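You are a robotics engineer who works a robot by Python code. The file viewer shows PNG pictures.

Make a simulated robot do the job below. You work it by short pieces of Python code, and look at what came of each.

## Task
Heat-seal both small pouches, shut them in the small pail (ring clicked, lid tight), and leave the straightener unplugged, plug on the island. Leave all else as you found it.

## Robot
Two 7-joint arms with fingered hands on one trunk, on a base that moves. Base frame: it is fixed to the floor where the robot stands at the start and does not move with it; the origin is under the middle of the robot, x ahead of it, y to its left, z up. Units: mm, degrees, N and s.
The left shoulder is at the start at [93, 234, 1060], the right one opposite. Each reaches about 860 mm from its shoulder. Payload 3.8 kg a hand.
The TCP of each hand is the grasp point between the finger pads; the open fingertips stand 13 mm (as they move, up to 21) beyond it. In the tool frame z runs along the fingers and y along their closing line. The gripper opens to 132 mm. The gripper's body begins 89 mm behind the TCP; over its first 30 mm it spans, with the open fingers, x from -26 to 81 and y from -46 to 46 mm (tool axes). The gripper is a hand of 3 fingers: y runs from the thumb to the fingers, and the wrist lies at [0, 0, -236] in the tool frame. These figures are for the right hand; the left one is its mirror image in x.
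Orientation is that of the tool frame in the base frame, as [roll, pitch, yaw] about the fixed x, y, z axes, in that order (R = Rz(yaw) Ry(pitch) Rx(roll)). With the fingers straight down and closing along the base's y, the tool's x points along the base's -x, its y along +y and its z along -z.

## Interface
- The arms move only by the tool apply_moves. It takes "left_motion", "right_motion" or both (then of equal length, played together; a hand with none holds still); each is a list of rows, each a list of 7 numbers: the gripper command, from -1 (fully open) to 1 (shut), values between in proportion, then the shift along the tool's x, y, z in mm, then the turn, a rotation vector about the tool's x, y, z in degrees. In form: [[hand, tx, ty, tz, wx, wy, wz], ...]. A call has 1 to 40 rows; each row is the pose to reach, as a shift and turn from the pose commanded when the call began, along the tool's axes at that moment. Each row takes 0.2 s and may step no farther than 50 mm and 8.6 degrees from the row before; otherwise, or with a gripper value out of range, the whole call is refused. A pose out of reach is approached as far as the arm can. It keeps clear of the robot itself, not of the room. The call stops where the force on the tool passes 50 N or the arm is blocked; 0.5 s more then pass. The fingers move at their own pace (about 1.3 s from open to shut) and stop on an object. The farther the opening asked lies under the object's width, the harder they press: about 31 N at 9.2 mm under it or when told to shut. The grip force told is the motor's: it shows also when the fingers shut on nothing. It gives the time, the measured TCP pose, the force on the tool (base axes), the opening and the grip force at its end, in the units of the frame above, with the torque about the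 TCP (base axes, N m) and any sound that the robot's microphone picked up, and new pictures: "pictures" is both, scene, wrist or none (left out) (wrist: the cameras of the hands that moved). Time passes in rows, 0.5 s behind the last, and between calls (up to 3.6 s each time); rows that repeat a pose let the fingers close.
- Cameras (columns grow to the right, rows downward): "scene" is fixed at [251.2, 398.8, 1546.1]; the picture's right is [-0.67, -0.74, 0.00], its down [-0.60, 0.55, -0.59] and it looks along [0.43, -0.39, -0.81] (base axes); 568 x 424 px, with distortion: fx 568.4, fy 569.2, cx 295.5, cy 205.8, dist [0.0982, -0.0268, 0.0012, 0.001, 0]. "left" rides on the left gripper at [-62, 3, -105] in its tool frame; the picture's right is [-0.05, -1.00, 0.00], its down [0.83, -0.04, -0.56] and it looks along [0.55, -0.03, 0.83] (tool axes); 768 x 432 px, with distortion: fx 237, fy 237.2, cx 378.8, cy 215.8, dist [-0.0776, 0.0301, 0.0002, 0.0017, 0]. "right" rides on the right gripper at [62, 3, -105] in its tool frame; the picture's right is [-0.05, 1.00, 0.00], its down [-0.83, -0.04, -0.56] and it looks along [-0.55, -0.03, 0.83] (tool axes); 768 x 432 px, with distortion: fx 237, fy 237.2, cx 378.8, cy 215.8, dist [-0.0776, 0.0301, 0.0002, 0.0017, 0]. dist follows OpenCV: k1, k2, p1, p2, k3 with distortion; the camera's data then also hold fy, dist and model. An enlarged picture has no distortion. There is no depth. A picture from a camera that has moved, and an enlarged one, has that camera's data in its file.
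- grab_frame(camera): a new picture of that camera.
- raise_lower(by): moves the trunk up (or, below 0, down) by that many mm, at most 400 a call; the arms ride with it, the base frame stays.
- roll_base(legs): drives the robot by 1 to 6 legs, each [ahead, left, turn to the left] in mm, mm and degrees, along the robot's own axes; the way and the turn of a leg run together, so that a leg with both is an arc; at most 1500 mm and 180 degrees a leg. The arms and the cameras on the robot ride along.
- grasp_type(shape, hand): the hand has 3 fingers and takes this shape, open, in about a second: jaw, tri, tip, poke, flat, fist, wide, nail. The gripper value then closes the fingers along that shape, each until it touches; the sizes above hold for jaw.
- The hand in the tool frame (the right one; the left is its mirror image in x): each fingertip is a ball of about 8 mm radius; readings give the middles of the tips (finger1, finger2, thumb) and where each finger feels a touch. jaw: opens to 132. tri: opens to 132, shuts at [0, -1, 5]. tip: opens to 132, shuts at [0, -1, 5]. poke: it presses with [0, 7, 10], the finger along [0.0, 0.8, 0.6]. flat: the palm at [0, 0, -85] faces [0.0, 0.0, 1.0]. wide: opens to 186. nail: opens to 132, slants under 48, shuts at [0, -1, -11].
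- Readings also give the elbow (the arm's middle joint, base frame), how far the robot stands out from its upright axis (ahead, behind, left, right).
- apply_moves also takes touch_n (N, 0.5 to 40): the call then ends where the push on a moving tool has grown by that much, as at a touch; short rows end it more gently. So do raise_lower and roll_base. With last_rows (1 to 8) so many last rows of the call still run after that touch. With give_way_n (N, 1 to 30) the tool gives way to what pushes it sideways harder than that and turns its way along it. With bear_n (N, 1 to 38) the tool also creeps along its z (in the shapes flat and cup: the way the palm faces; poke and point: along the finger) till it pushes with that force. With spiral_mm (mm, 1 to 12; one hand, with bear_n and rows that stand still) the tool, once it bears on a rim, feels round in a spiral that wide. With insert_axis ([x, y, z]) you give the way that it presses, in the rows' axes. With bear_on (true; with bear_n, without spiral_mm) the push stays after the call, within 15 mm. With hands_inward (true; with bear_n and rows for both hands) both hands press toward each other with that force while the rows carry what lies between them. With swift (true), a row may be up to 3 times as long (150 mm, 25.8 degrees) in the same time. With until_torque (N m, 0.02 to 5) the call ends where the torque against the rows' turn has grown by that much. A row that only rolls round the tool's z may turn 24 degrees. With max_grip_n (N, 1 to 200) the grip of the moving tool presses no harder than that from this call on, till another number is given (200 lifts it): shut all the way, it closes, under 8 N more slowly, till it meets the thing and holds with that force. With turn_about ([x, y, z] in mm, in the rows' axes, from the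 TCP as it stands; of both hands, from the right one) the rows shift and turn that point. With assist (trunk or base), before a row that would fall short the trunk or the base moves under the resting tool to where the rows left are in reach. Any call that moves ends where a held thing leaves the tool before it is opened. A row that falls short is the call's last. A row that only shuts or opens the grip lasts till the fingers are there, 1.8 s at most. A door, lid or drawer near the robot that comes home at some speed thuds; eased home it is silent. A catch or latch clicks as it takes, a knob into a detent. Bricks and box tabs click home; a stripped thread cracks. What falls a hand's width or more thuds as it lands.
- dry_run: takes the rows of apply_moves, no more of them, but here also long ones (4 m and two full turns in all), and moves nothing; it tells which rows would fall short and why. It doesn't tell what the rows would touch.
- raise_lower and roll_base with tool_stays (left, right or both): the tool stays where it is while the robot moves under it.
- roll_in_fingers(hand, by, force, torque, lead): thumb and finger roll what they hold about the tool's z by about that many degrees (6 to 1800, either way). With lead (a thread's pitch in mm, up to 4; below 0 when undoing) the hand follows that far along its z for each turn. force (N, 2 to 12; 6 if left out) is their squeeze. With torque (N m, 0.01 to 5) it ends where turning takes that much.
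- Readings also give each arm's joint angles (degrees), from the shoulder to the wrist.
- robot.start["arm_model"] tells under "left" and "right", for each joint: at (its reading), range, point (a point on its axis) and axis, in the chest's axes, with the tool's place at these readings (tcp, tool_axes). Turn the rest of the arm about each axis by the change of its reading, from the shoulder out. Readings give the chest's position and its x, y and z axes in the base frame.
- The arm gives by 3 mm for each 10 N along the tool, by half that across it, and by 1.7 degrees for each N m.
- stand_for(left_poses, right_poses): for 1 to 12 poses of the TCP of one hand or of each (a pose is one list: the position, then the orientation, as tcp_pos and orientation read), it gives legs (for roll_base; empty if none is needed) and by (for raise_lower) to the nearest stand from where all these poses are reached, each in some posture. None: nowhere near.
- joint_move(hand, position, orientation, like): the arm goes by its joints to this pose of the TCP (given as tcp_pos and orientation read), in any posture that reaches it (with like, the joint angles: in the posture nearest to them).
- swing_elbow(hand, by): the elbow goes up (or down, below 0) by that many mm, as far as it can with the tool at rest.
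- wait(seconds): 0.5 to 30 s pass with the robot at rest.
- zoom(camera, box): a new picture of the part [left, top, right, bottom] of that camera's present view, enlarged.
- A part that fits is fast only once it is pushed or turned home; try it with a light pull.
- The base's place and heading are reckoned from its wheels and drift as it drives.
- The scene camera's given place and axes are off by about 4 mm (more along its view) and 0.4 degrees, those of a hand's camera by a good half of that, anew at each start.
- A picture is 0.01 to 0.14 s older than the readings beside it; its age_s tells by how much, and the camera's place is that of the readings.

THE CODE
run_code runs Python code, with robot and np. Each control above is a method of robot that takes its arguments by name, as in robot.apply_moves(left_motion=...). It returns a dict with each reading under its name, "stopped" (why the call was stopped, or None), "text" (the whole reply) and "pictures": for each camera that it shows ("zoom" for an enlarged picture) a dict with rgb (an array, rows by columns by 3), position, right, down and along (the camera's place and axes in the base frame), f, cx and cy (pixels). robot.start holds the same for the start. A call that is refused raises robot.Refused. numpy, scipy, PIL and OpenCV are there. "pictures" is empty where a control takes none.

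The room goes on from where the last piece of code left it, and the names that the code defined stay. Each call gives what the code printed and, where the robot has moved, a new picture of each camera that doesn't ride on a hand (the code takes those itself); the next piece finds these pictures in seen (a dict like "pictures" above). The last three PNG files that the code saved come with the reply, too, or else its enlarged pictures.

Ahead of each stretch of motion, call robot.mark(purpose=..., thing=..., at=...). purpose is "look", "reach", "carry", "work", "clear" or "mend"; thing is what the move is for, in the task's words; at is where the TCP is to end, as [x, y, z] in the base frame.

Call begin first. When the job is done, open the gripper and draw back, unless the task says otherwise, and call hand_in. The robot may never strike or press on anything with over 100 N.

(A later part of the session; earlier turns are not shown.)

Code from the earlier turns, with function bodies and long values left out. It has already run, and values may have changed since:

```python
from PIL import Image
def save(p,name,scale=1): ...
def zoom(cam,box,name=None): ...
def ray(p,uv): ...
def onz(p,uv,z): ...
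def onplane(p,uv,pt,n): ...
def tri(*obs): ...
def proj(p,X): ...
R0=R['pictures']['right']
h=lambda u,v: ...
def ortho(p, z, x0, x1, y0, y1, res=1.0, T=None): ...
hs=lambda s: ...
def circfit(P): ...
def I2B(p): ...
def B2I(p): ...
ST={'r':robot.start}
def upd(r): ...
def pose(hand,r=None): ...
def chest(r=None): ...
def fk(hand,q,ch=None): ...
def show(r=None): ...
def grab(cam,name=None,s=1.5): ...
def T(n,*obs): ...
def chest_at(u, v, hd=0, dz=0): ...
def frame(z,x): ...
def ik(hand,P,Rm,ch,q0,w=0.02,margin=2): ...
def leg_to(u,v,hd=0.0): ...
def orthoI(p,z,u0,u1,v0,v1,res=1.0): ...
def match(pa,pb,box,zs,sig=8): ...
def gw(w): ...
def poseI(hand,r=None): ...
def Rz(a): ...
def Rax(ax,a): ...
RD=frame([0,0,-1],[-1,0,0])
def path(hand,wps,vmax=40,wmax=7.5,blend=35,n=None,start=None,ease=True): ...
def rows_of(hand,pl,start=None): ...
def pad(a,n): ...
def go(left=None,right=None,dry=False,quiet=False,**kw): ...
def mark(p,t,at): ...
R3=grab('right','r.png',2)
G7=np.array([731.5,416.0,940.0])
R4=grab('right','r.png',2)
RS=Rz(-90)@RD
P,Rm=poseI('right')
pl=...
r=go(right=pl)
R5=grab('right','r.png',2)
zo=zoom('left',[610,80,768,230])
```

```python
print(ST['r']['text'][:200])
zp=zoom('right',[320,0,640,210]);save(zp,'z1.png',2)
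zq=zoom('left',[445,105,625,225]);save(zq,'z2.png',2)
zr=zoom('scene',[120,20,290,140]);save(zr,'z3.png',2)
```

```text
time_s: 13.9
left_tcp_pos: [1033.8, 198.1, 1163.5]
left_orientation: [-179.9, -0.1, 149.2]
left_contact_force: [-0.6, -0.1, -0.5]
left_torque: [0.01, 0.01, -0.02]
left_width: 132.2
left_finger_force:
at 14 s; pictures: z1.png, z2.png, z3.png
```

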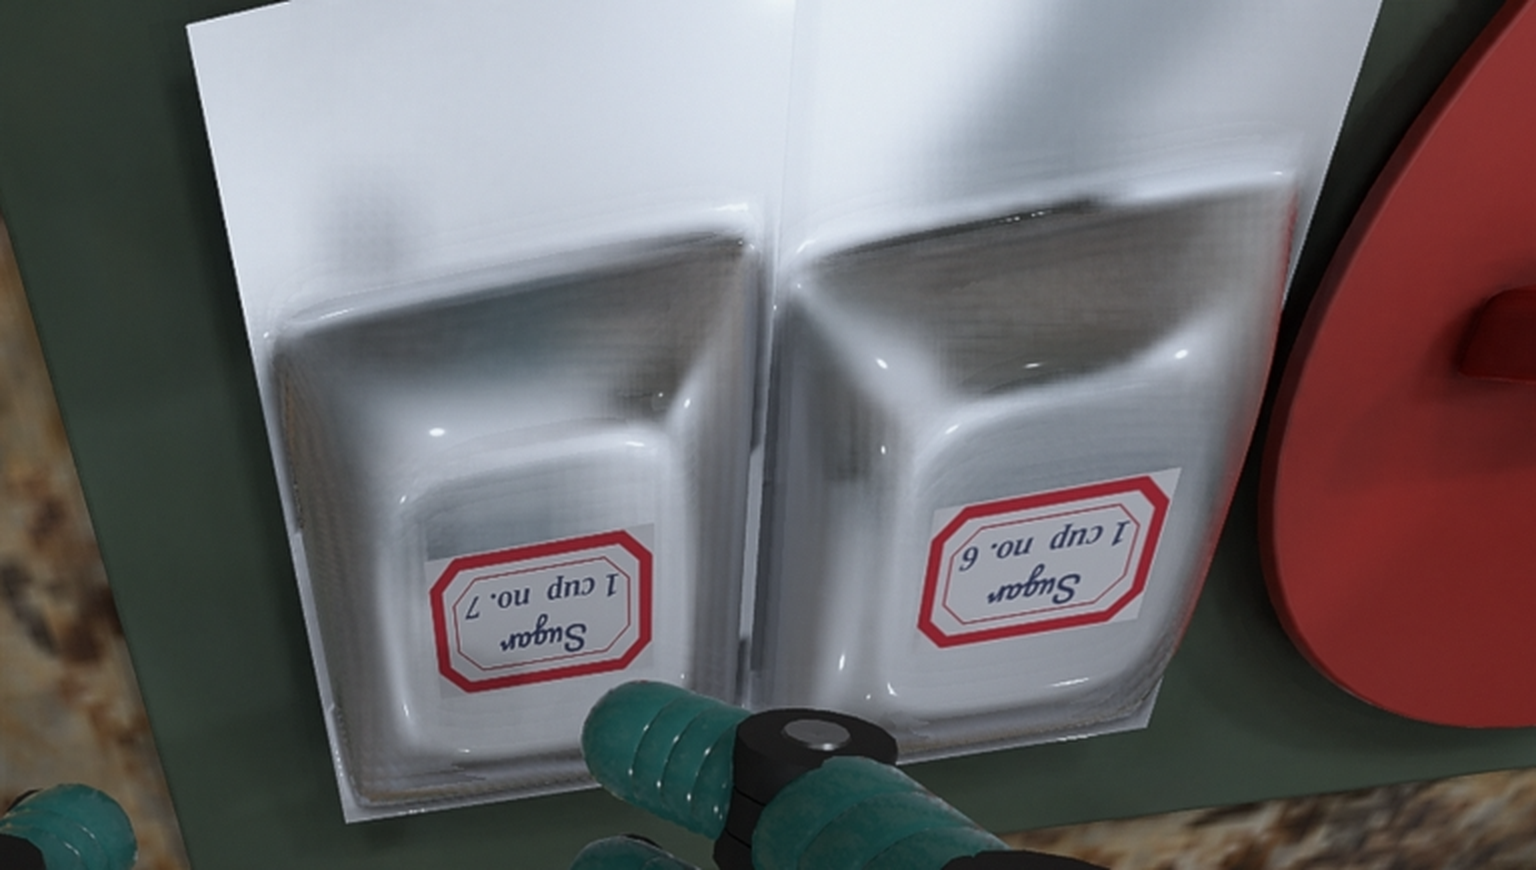

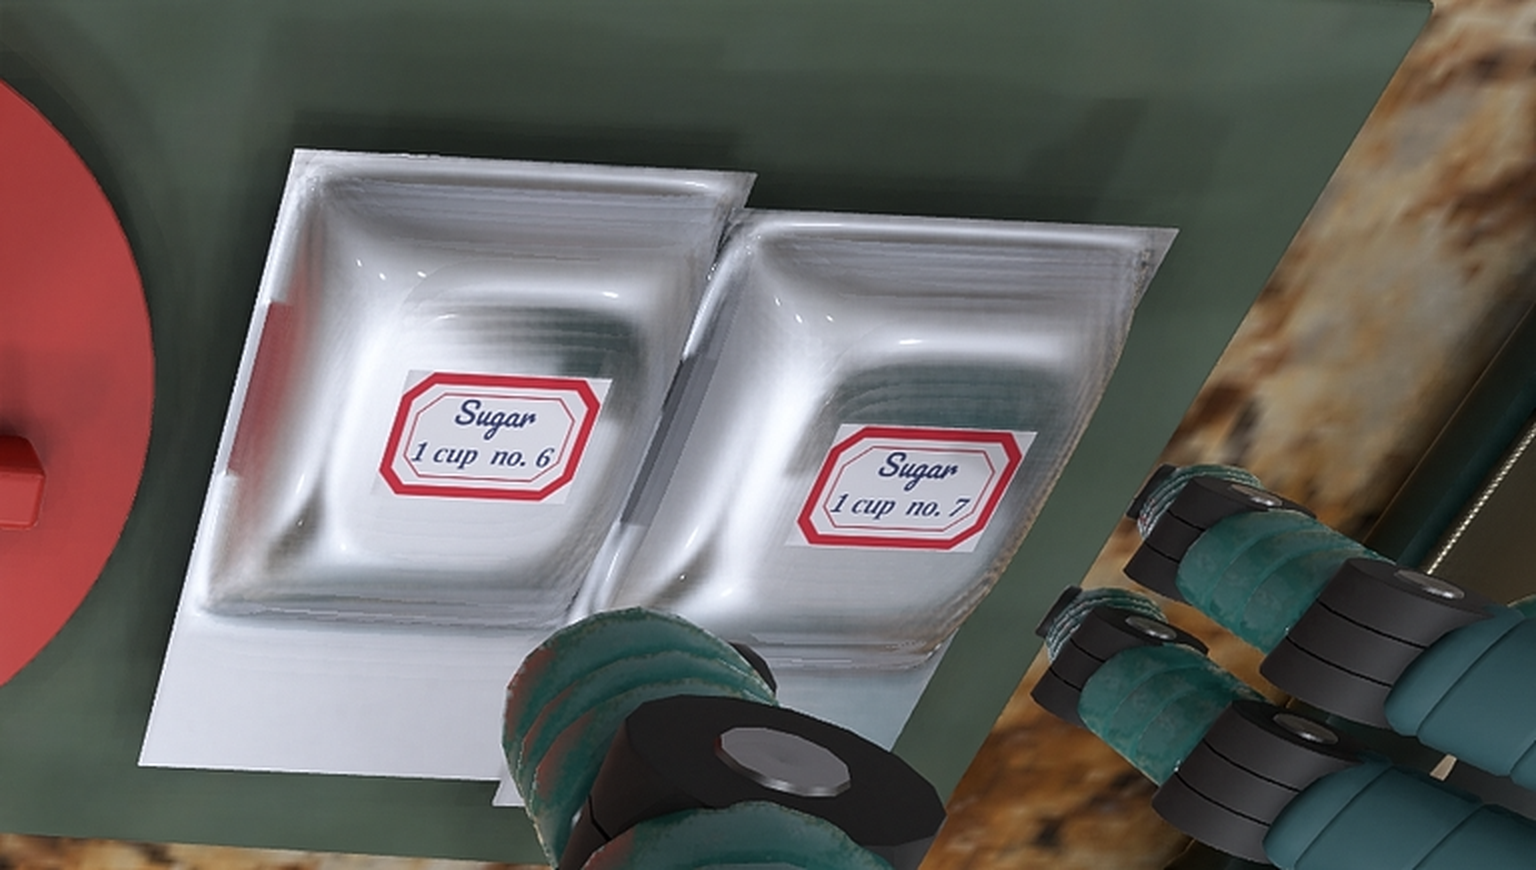

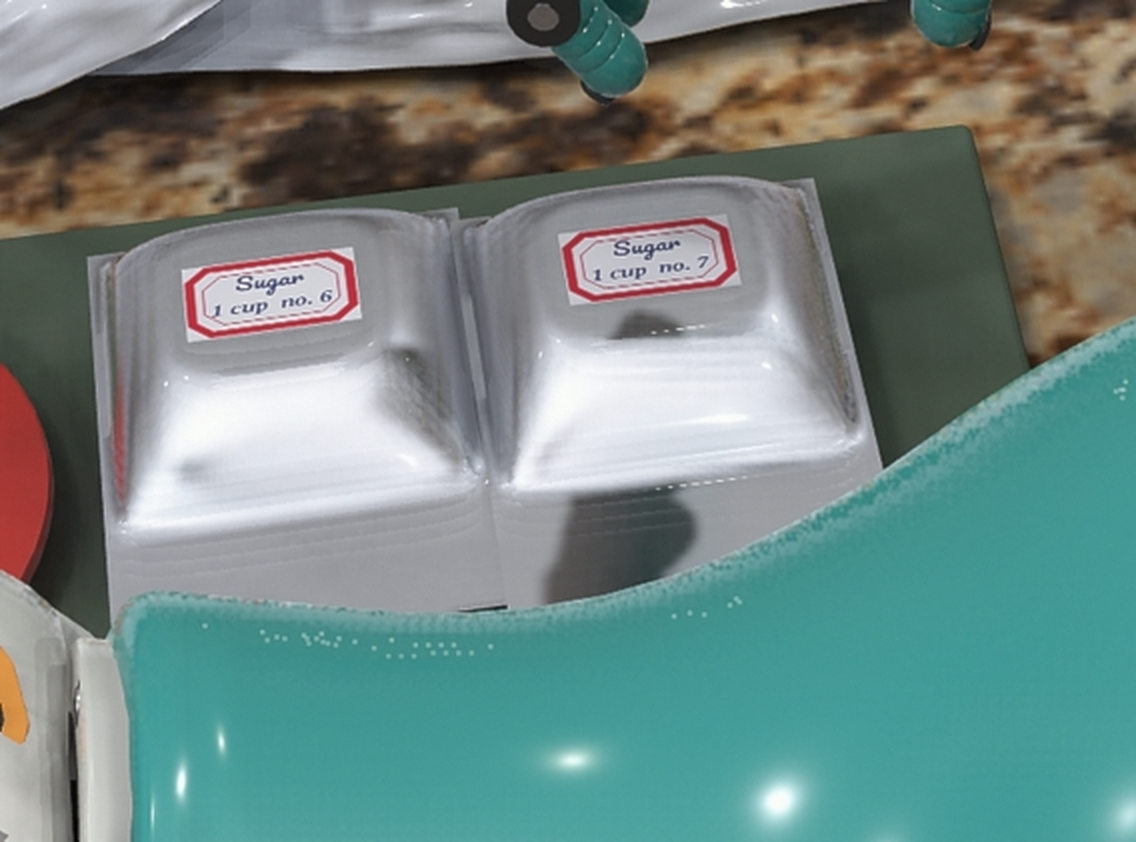

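```python
CAMT=dict(position=np.array([62,3,-105.]),right=np.array([-0.0532,0.9986,0]),down=np.array([-0.8307,-0.0445,-0.555]),along=np.array([-0.5542,-0.0292,0.8319]),f=237.,fy=237.2,cx=378.8,cy=215.8,dist=R0['dist'])
def ft(q,x): return onplane(CAMT,h(*q),[x,0,0],[1,0,0])
for w,a in {132:[(1090,356),(1136,443),(450,426),(427,512)],98:[(1058,356),(1158,448),(490,425),(390,525)],82:[(1020,352),(1132,440),(525,420),(405,520)],59:[(990,351),(1108,435),(562,419),(422,511)]}.items():
    print(w,'F DIP',ft(a[0],20),'F PIP',ft(a[1],21.5),'T DIP',ft(a[2],8.5),'T PIP',ft(a[3],10))
for n,q in dict(p7fr=(186,25),p7br=(345,823),p6bl=(1146,727),groove1=(790,150),groove2=(752,600)).items(): print(n,B2I(onz(zp,h(*q),939.3)))
for n,q in dict(p7br=(1178,229),p7bl=(735,208),p6br=(757,173),p6bl=(295,149),p6fl=(139,765),p7fl=(493,805)).items(): print('L',n,B2I(onz(zq,h(*q),939.3)))
zs=zoom('left',[320,85,470,225]);save(zs,'z1.png',2)
zt=zoom('left',[170,70,350,230]);save(zt,'z2.png',2)
```

```text
132 F DIP [ 20.   67.5 -19.7] F PIP [ 21.5  55.1 -51.3] T DIP [  8.5 -70.7 -16.5] T PIP [ 10.  -57.  -47.2]
98 F DIP [ 20.   61.2 -19.2] F PIP [ 21.5  57.3 -52.7] T DIP [  8.5 -60.7 -16.9] T PIP [ 10.  -61.9 -50.1]
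82 F DIP [ 20.   54.6 -16.6] F PIP [ 21.5  55.  -50.6] T DIP [  8.5 -53.  -15.5] T PIP [ 10.  -59.9 -49. ]
59 F DIP [ 20.   48.8 -15.6] F PIP [ 21.5  52.4 -49.1] T DIP [  8.5 -44.1 -15.8] T PIP [ 10.  -58.1 -46.9]
p7fr [637.1 402.8 939.3]
p7br [775.9 402.3 939.3]
p6bl [782.7 578.4 939.3]
groove1 [667.7 493.4 939.3]
groove2 [739.6 491.9 939.3]
L p7br [776.5 402.4 939.3]
L p7bl [775.7 490.5 939.3]
L p6br [782.3 489.  939.3]
L p6bl [781.9 578.6 939.3]
L p6fl [643.2 577.7 939.3]
L p7fl [636.4 490.  939.3]
at 14 s; pictures: z1.png, z2.png
```

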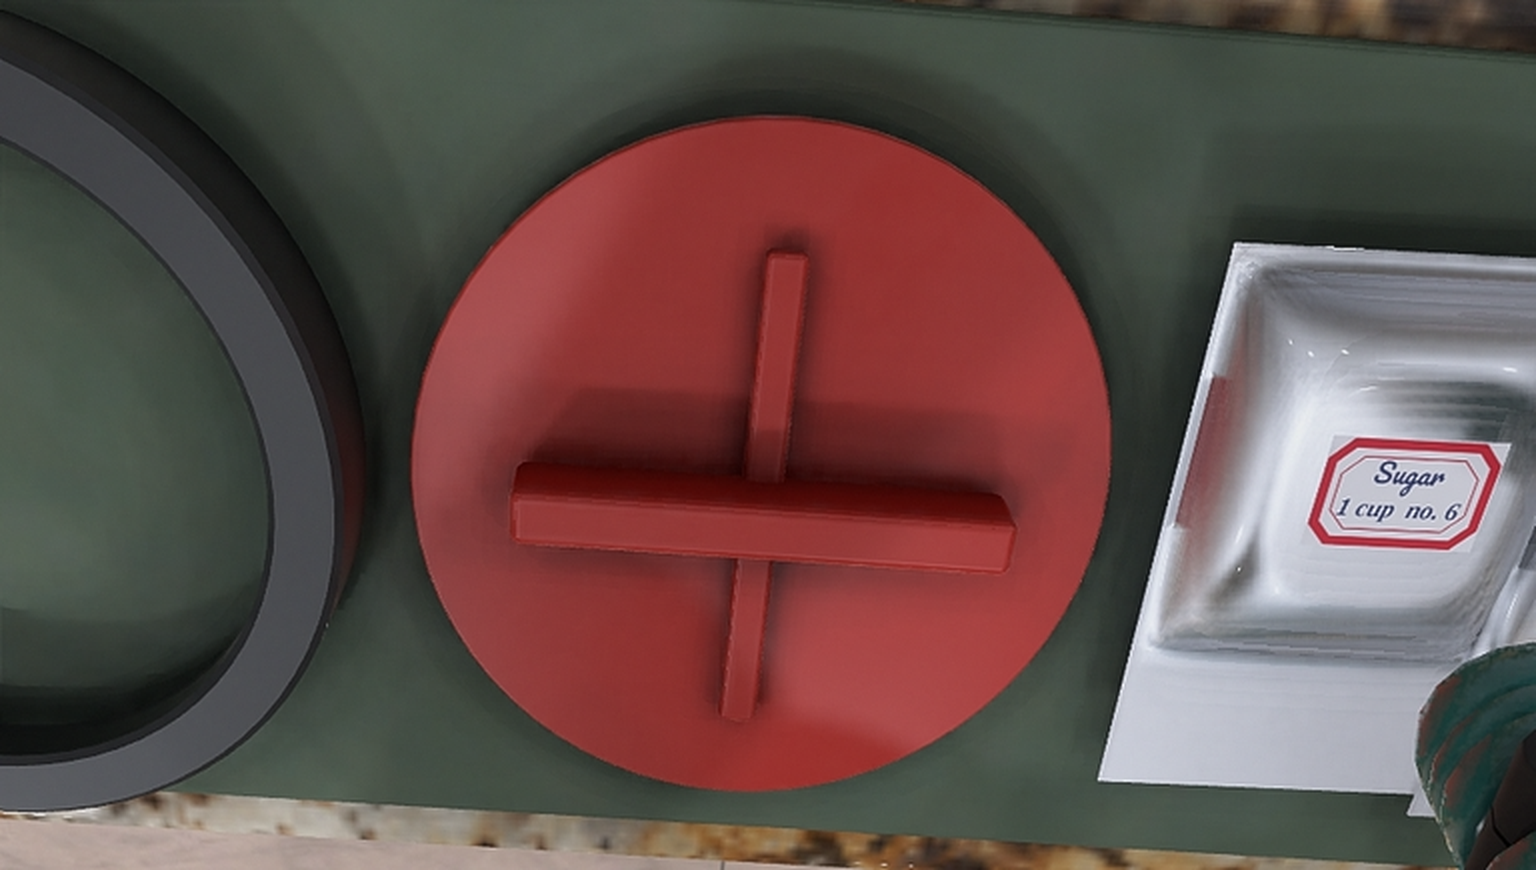

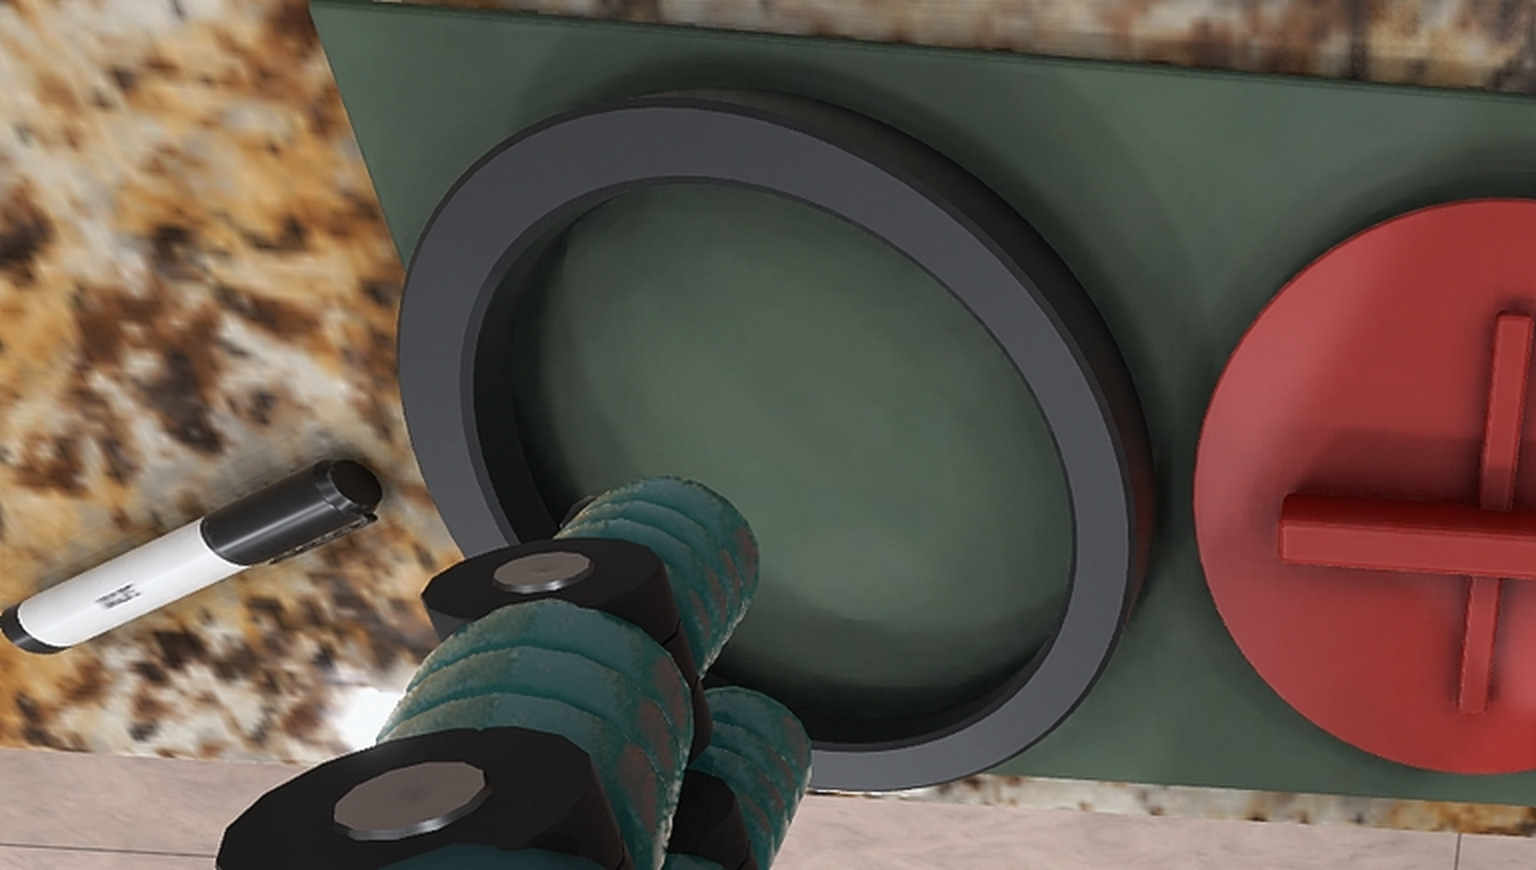

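```python
im=Image.fromarray(R4['rgb'].astype(np.uint8)).crop((230,80,530,290)).resize((1500,1050),Image.LANCZOS);im.save('z1.png')
for n,q in dict(bR=(631,537),bL=(908,540),fR=(488,0),fL=(1003,0)).items(): print(n,B2I(onz(R4,h(*q),939.3)))
for n,q in dict(a=(668,405),b=(842,404),c=(678,495),d=(836,496)).items(): print(n,B2I(onz(R4,h(*q),959.8)))
for n,q in dict(a=(710,298),b=(827,295),c=(715,367),d=(825,364)).items(): print('before',n,B2I(onz(R3,h(*q),959.8)))
# lid and ring
print('lid', T('bar end',(zs,h(1014,527)),(R3,h(1357,208))))
for z in (935,940,945):
    print(z,circfit([B2I(onz(zs,h(*q),z)) for q in [(412,460),(470,280),(600,165),(770,118),(950,165),(1070,290),(1111,440),(1050,640),(900,760),(760,791),(600,745),(470,625)]])[:2],
      circfit([B2I(onz(R5,h(*q),z)) for q in [(1335,0),(1250,110),(1205,210),(1208,280),(1250,335),(1320,351),(1420,330),(1530,280)]])[:2])
```

```text
bR [775.5 372.7 939.3]
bL [786.  459.9 939.3]
fR [647.  379.9 939.3]
fL [656.2 467.1 939.3]
a [717.6 400.3 959.8]
b [721.1 436.  959.8]
c [742.  397.5 959.8]
d [746.2 434.5 959.8]
before a [717.8 401.5 959.8]
before b [720.8 439.1 959.8]
before c [742.4 399.4 959.8]
before d [745.3 437.8 959.8]
bar end [715.  615.8 943.6] [1. 1.]
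lid [715.  615.8 943.6]
935 (array([716.9, 675.1]), np.float64(83.70524645177552)) (array([717.3, 669.3]), np.float64(80.87940204829708))
940 (array([718.8, 675.6]), np.float64(82.44727761421015)) (array([716.1, 662.9]), np.float64(78.785165848236))
945 (array([720.7, 676. ]), np.float64(81.18930877664032)) (array([714.9, 656.5]), np.float64(76.69092964815142))
at 14 s; pictures: z1.png
```

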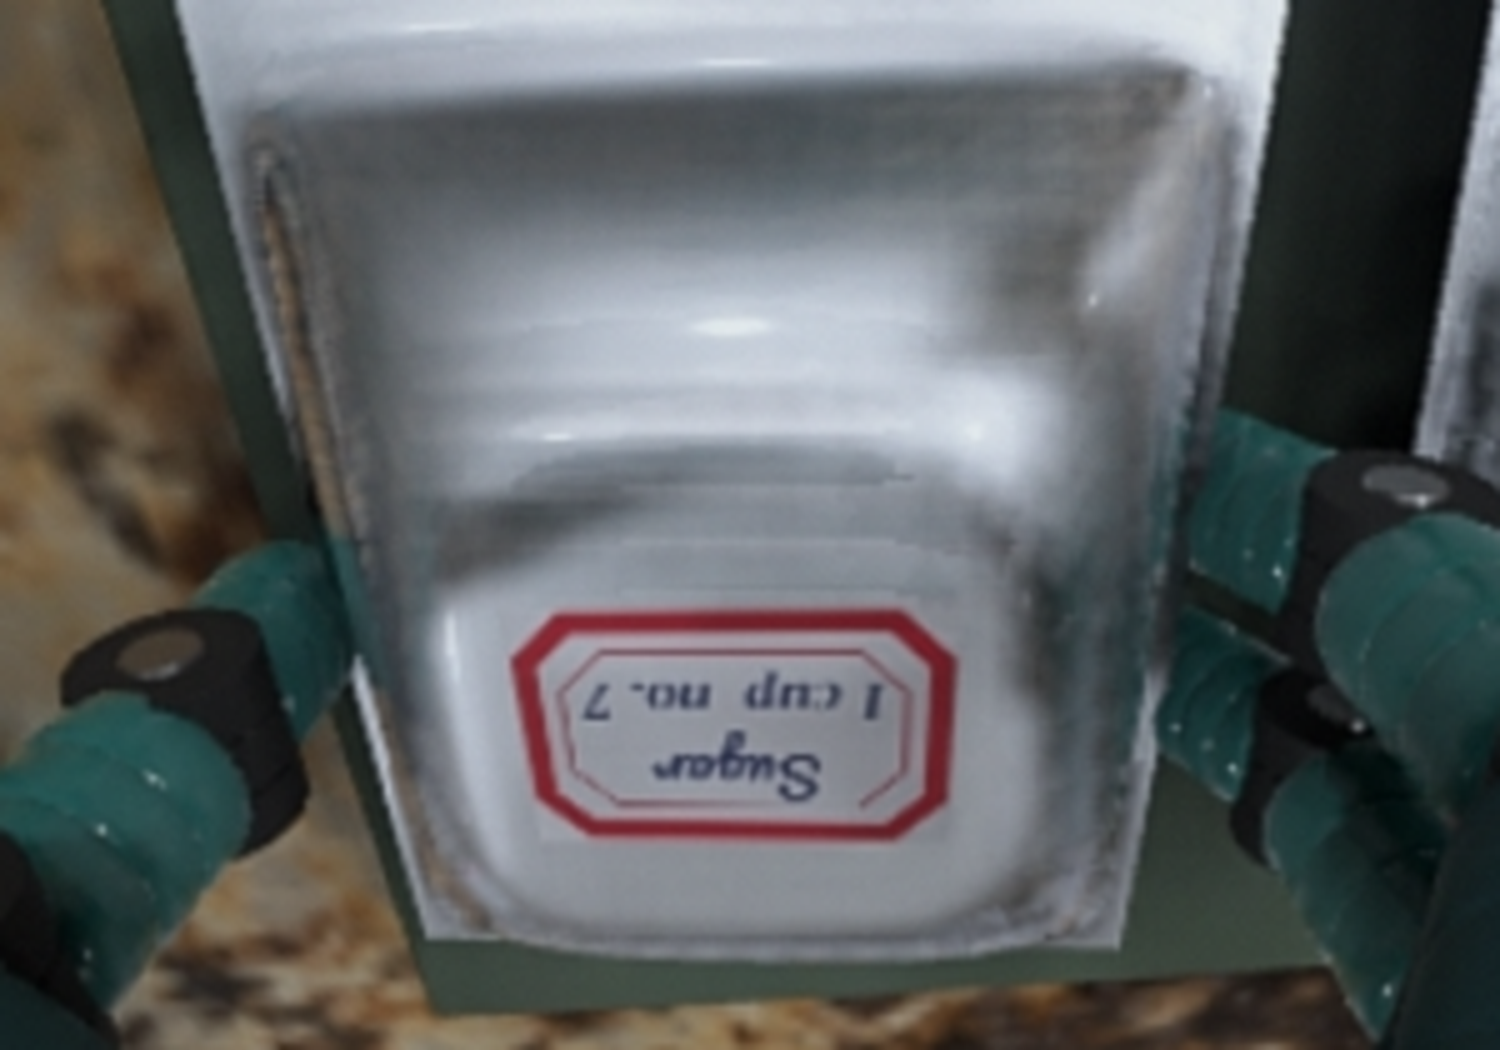

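```python
mark('mend','small pouch no. 7',(724,402,958.6))
pl=path('right',[((724,431,995),RD,gw(104)),((724,431,972),None,None)],vmax=14)
r=go(right=pl,quiet=True,max_grip_n=12);print(r['right_fingertips'],r['right_width'])
fy=np.mean([r['right_fingertips'][0][1],r['right_fingertips'][1][1]]);print(fy)
pl=path('right',[((724,491.5-fy,958.6),RD,None),((724,462-fy,957.5),None,None)],vmax=6,blend=4)
r=go(right=pl,touch_n=7);print(r.get('right_touch'))
R6=grab('right','r.png',2)
```

```text
[[12.2, 59.4, 6.7], [-11.9, 59.1, 4.5], [0.1, -60.4, 3.4]] 103.1
59.25
t 17.8 stopped: None
left I [ 782.9  702.9 1165.9] x [-1.0, -0.0, 0.0] y [-0.0, 1.0, -0.0] z [-0.0, -0.0, -1.0] F [ 0.4 -0.   0.3] T [0.02, 0.0, -0.03] w 132.2 g 0.0 q [92.4, 70.3, -52.3, 76.0, -84.4, 115.2, -60.8] elb [ 533.5  808.9 1270.6]
right I [724.5 404.4 958. ] x [-1.0, -0.0, -0.0] y [-0.0, 1.0, 0.01] z [0.0, 0.01, -1.0] F [0.6 2.  0.3] T [0.1, 0.0, 0.0] w 103.2 g 0.0 q [91.9, 22.0, -69.0, 83.1, 85.8, -92.8, -11.1] elb [ 636.2  120.5 1181.1]
base [289. 348.] -0.3 trunk [-482.0, 0.0]
   right_touch : [[10.9, 54.7, 10.0], [-10.7, 54.1, 8.6], None]
   right joints allow a turn about the tool's z of : [190.0, -160.0]
[[10.9, 54.7, 10.0], [-10.7, 54.1, 8.6], None]
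at 18 s; pictures: scene, r.png
```

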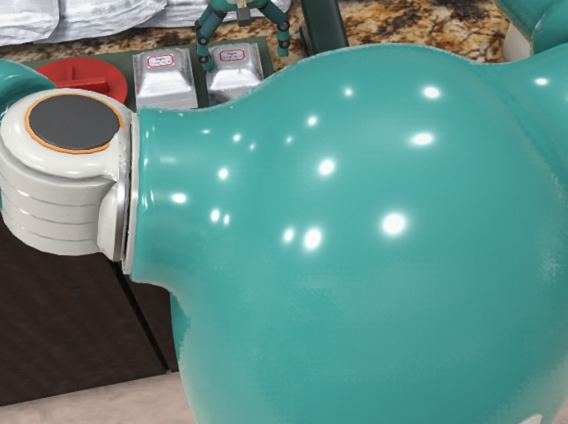

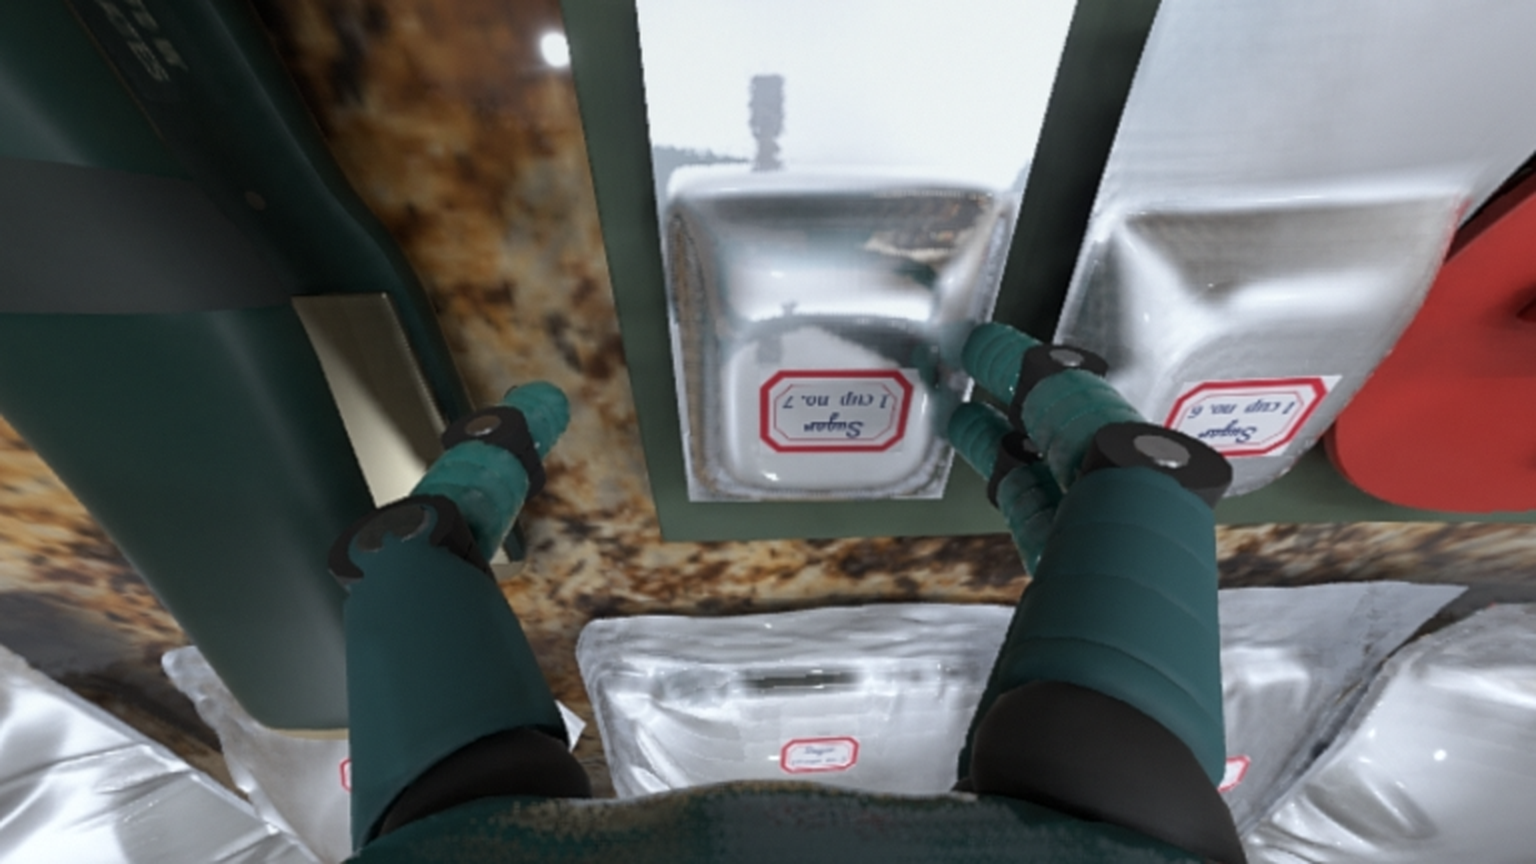

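```python
for n,q in dict(bR=(689,501),bL=(942,499),fR=(636,0),fL=(1078,0),p6a=(1160,0),p6b=(1060,330)).items(): print(n,B2I(onz(R6,h(*q),939.3)))
zq2=zoom('left',[445,105,625,225]);save(zq2,'z2.png',2)
print(r['right_fingertips'])
```

```text
bR [771.3 378.4 939.3]
bL [775.2 466.  939.3]
fR [639.7 384.5 939.3]
fL [644.2 471.9 939.3]
p6a [645.3 487.9 939.3]
p6b [714.2 489.1 939.3]
[[11.6, 60.7, 5.0], [-12.5, 59.9, 5.0], [0.1, -60.4, 3.4]]
at 18 s; pictures: z2.png
```

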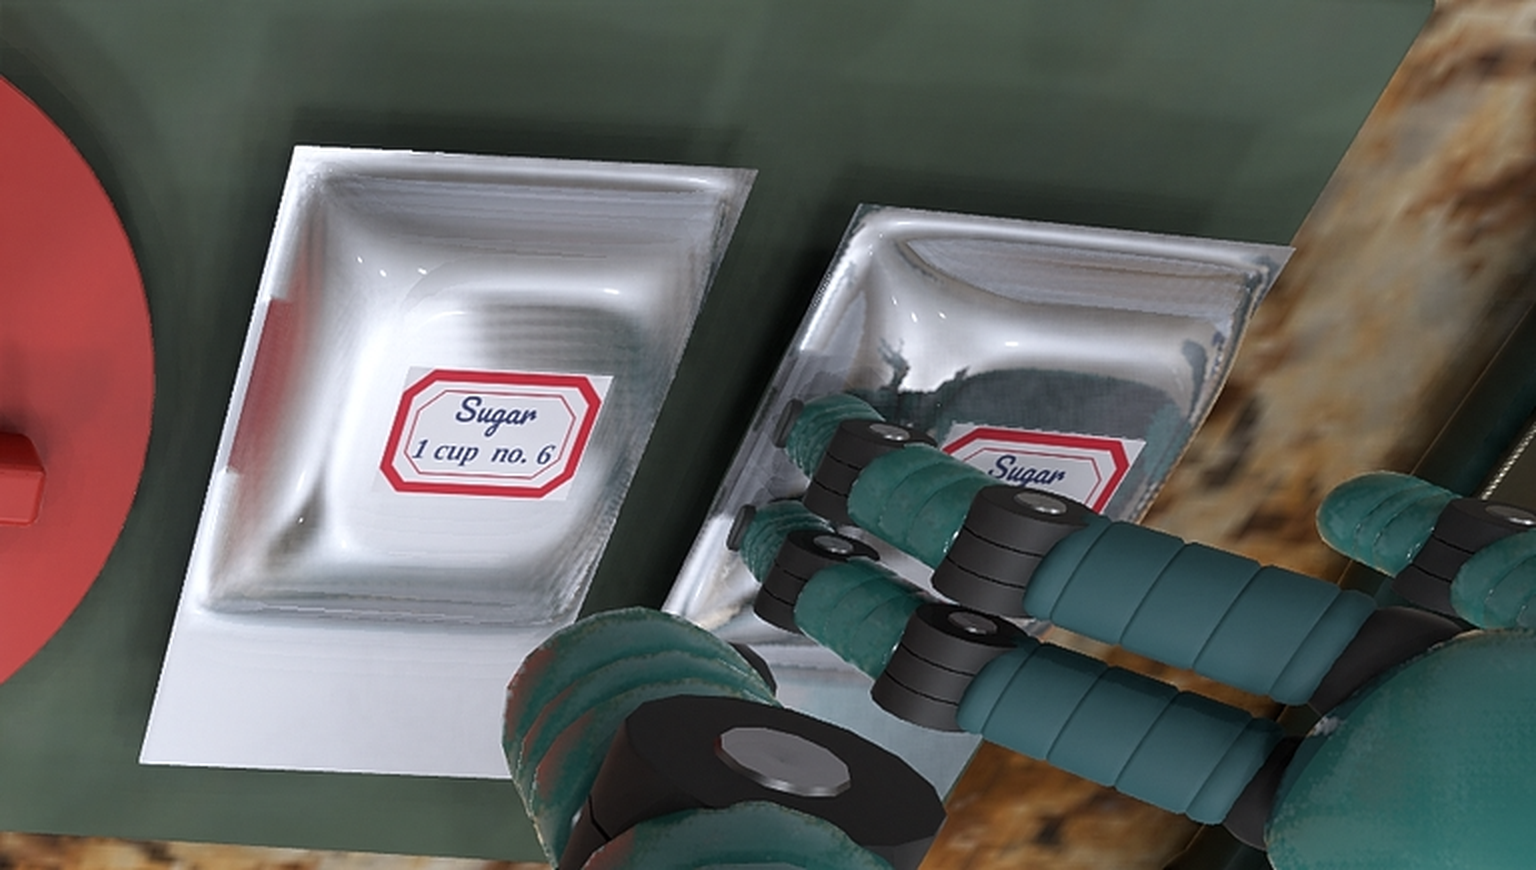

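```python
mark('mend','small pouch no. 7',(721.5,421,933))
Rg=Rz(-2.0)@RD
pl=path('right',[((720,419.5,957),Rg,None),((720,419.5,926),None,None)],vmax=6,blend=5)
r=go(right=pl,touch_n=3.5);print(r.get('right_touch'),r['right_fingertips'])
R7_=grab('right','r.png',2)
```

```text
t 20.3 stopped: stopped in row 10 (right hand): the force on the tool changed by as much as was asked; the commanded pose now lies on the row's line, as far along as the tool got
left I [ 783.   702.8 1166. ] x [-1.0, -0.0, 0.0] y [-0.0, 1.0, -0.0] z [-0.0, -0.0, -1.0] F [0.2 0.3 0.3] T [-0.03, -0.02, 0.03] w 132.2 g 0.1 q [92.5, 70.3, -52.3, 76.0, -84.4, 115.2, -60.7] elb [ 533.5  808.9 1270.6]
right I [719.2 419.  933.5] x [-1.0, 0.03, -0.0] y [0.03, 1.0, -0.01] z [0.0, -0.01, -1.0] F [0.7 0.1 0.6] T [0.0, 0.01, 0.0] w 103.9 g 0.1 q [90.5, 18.6, -70.5, 80.8, 83.7, -91.4, -8.8] elb [ 633.9  133.5 1165.2]
base [289. 348.] -0.3 trunk [-482.0, 0.0]
   right joints allow a turn about the tool's z of : [190.0, -160.0]
   stopped in row 10 (right hand) : the force on the tool changed by as much as was asked; the commanded pose now lies on the row's line, as far along as the tool got
None [[11.6, 60.7, 5.0], [-12.0, 59.8, 5.8], [0.1, -60.4, 3.4]]
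at 20 s; pictures: scene, r.png
```

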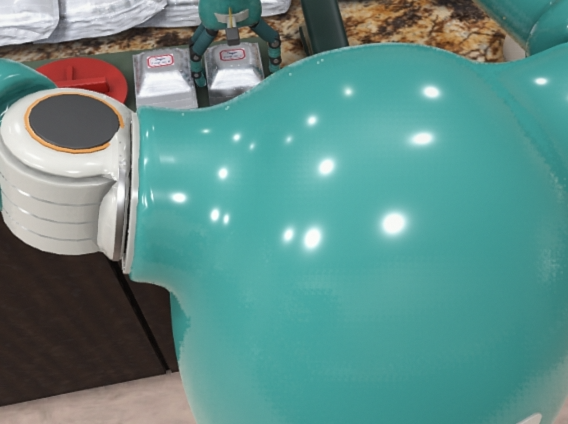

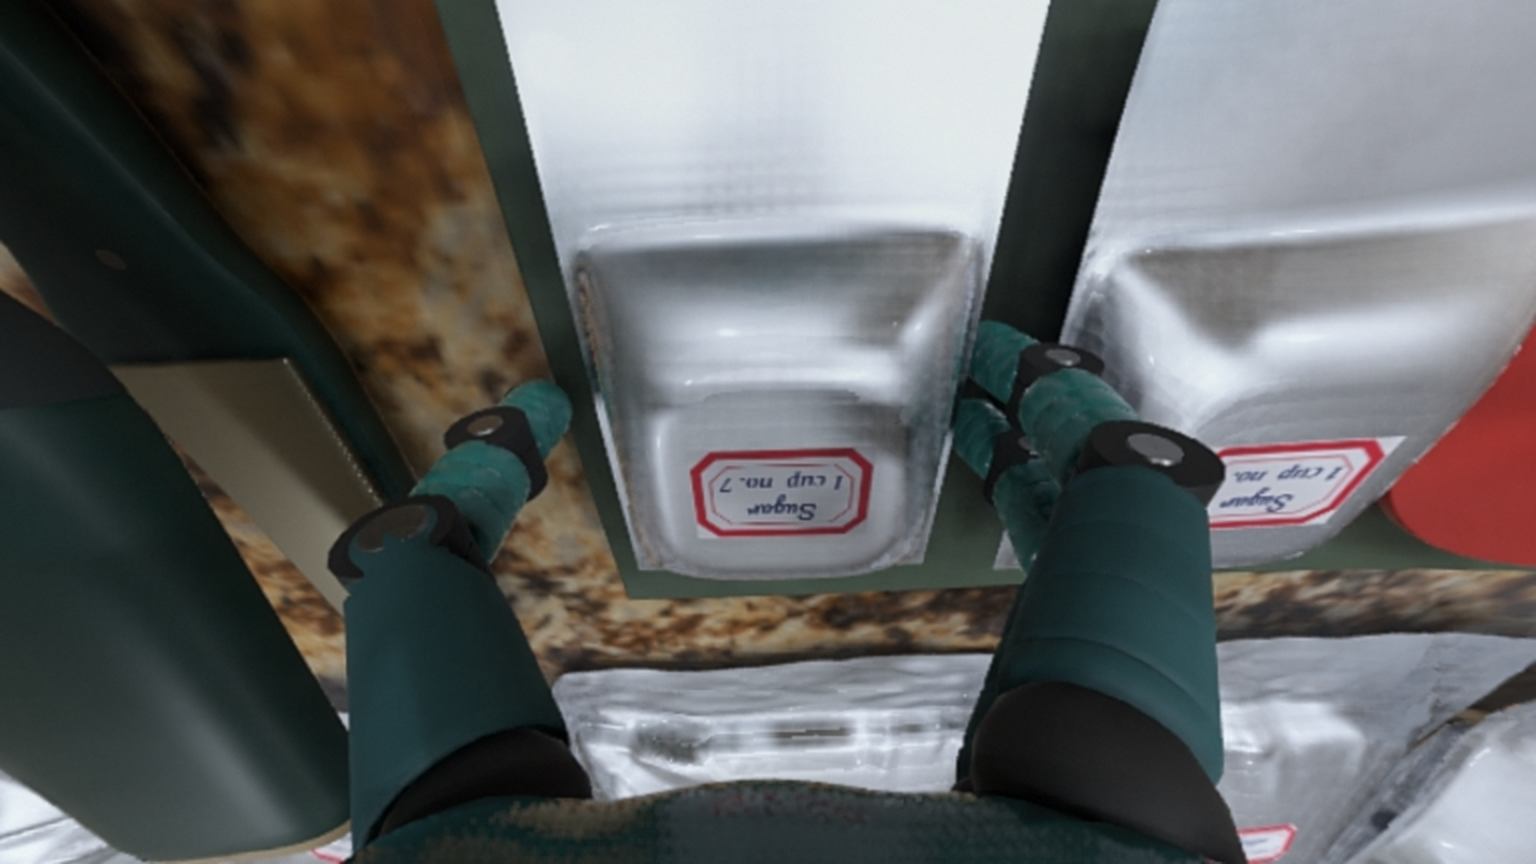

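```python
P,Rm=poseI('right')
pl=[(P+[1.5,2,0.3],Rm,gw(90)),(P+[2,4,0.3],Rm,gw(76)),(P+[2,4,0.3],Rm,gw(74))]
r=go(right=pl,max_grip_n=10);print(r['right_fingertips'])
R8=grab('right','r.png',2)
for n,q in dict(bR=(637,570),bL=(923,563),fR=(496,0),fL=(1050,0)).items(): print(n,B2I(onz(R7_,h(*q),939.3)))
```

```text
t 21.7 stopped: None
left I [ 783.1  702.5 1166. ] x [-1.0, -0.0, 0.0] y [-0.0, 1.0, -0.0] z [-0.0, -0.0, -1.0] F [-0.2 -0.7  0. ] T [0.01, -0.0, -0.03] w 132.2 g 0.1 q [92.5, 70.3, -52.3, 76.0, -84.4, 115.2, -60.7] elb [ 533.5  808.9 1270.6]
right I [721.  421.3 932.1] x [-1.0, 0.03, -0.0] y [0.03, 1.0, -0.01] z [0.0, -0.01, -1.0] F [-0.3 -0.5 -0.9] T [-0.02, 0.01, -0.01] w 74.6 g 8.7 q [90.8, 17.9, -70.5, 79.5, 83.7, -91.5, -9.3] elb [ 634.2  136.7 1169.1]
base [289. 348.] -0.3 trunk [-482.0, 0.0]
   right_touch : [[11.6, 42.8, -8.4], [-11.9, 39.7, -2.5], [0.8, -40.2, -1.5]]
   right joints allow a turn about the tool's z of : [180.0, -160.0]
[[11.9, 42.1, 5.6], [-12.1, 43.3, 4.4], [-0.2, -47.0, 5.0]]
bR [772.1 377.9 939.3]
bL [776.  467.4 939.3]
fR [636.4 385.  939.3]
fL [644.  473.5 939.3]
at 22 s; pictures: scene, r.png
```

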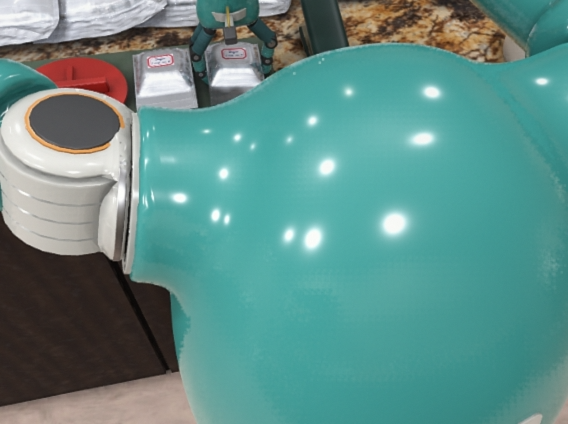

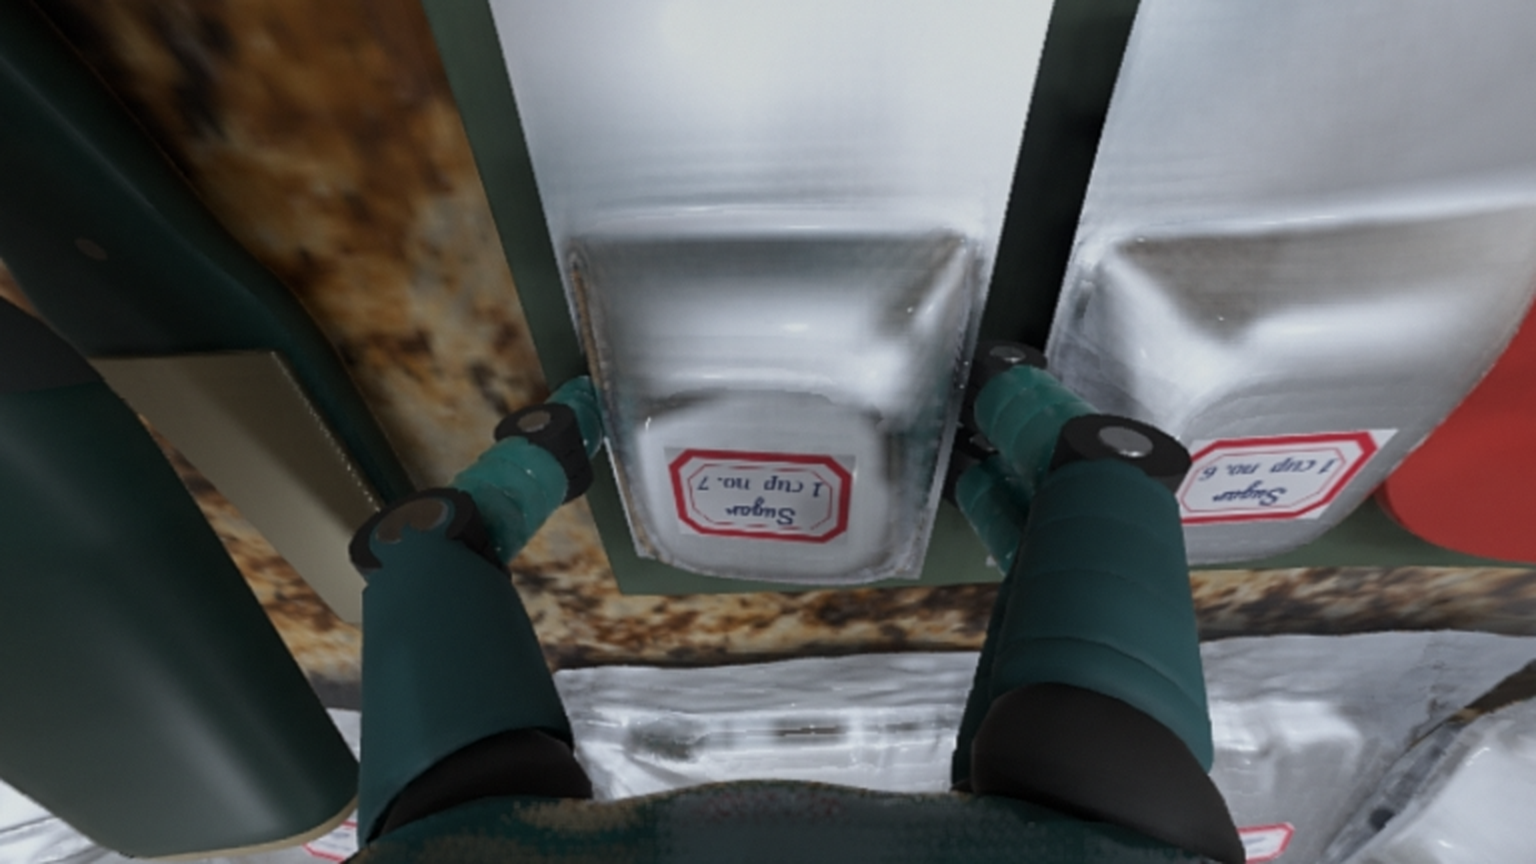

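```python
zu=zoom('scene',[180,15,290,105]);save(zu,'z1.png',2)
zv=zoom('left',[510,115,630,215]);save(zv,'z2.png',2)
zw=zoom('right',[230,90,560,320]);save(zw,'z3.png',2)
```

```text
at 22 s; pictures: z1.png, z2.png, z3.png
```

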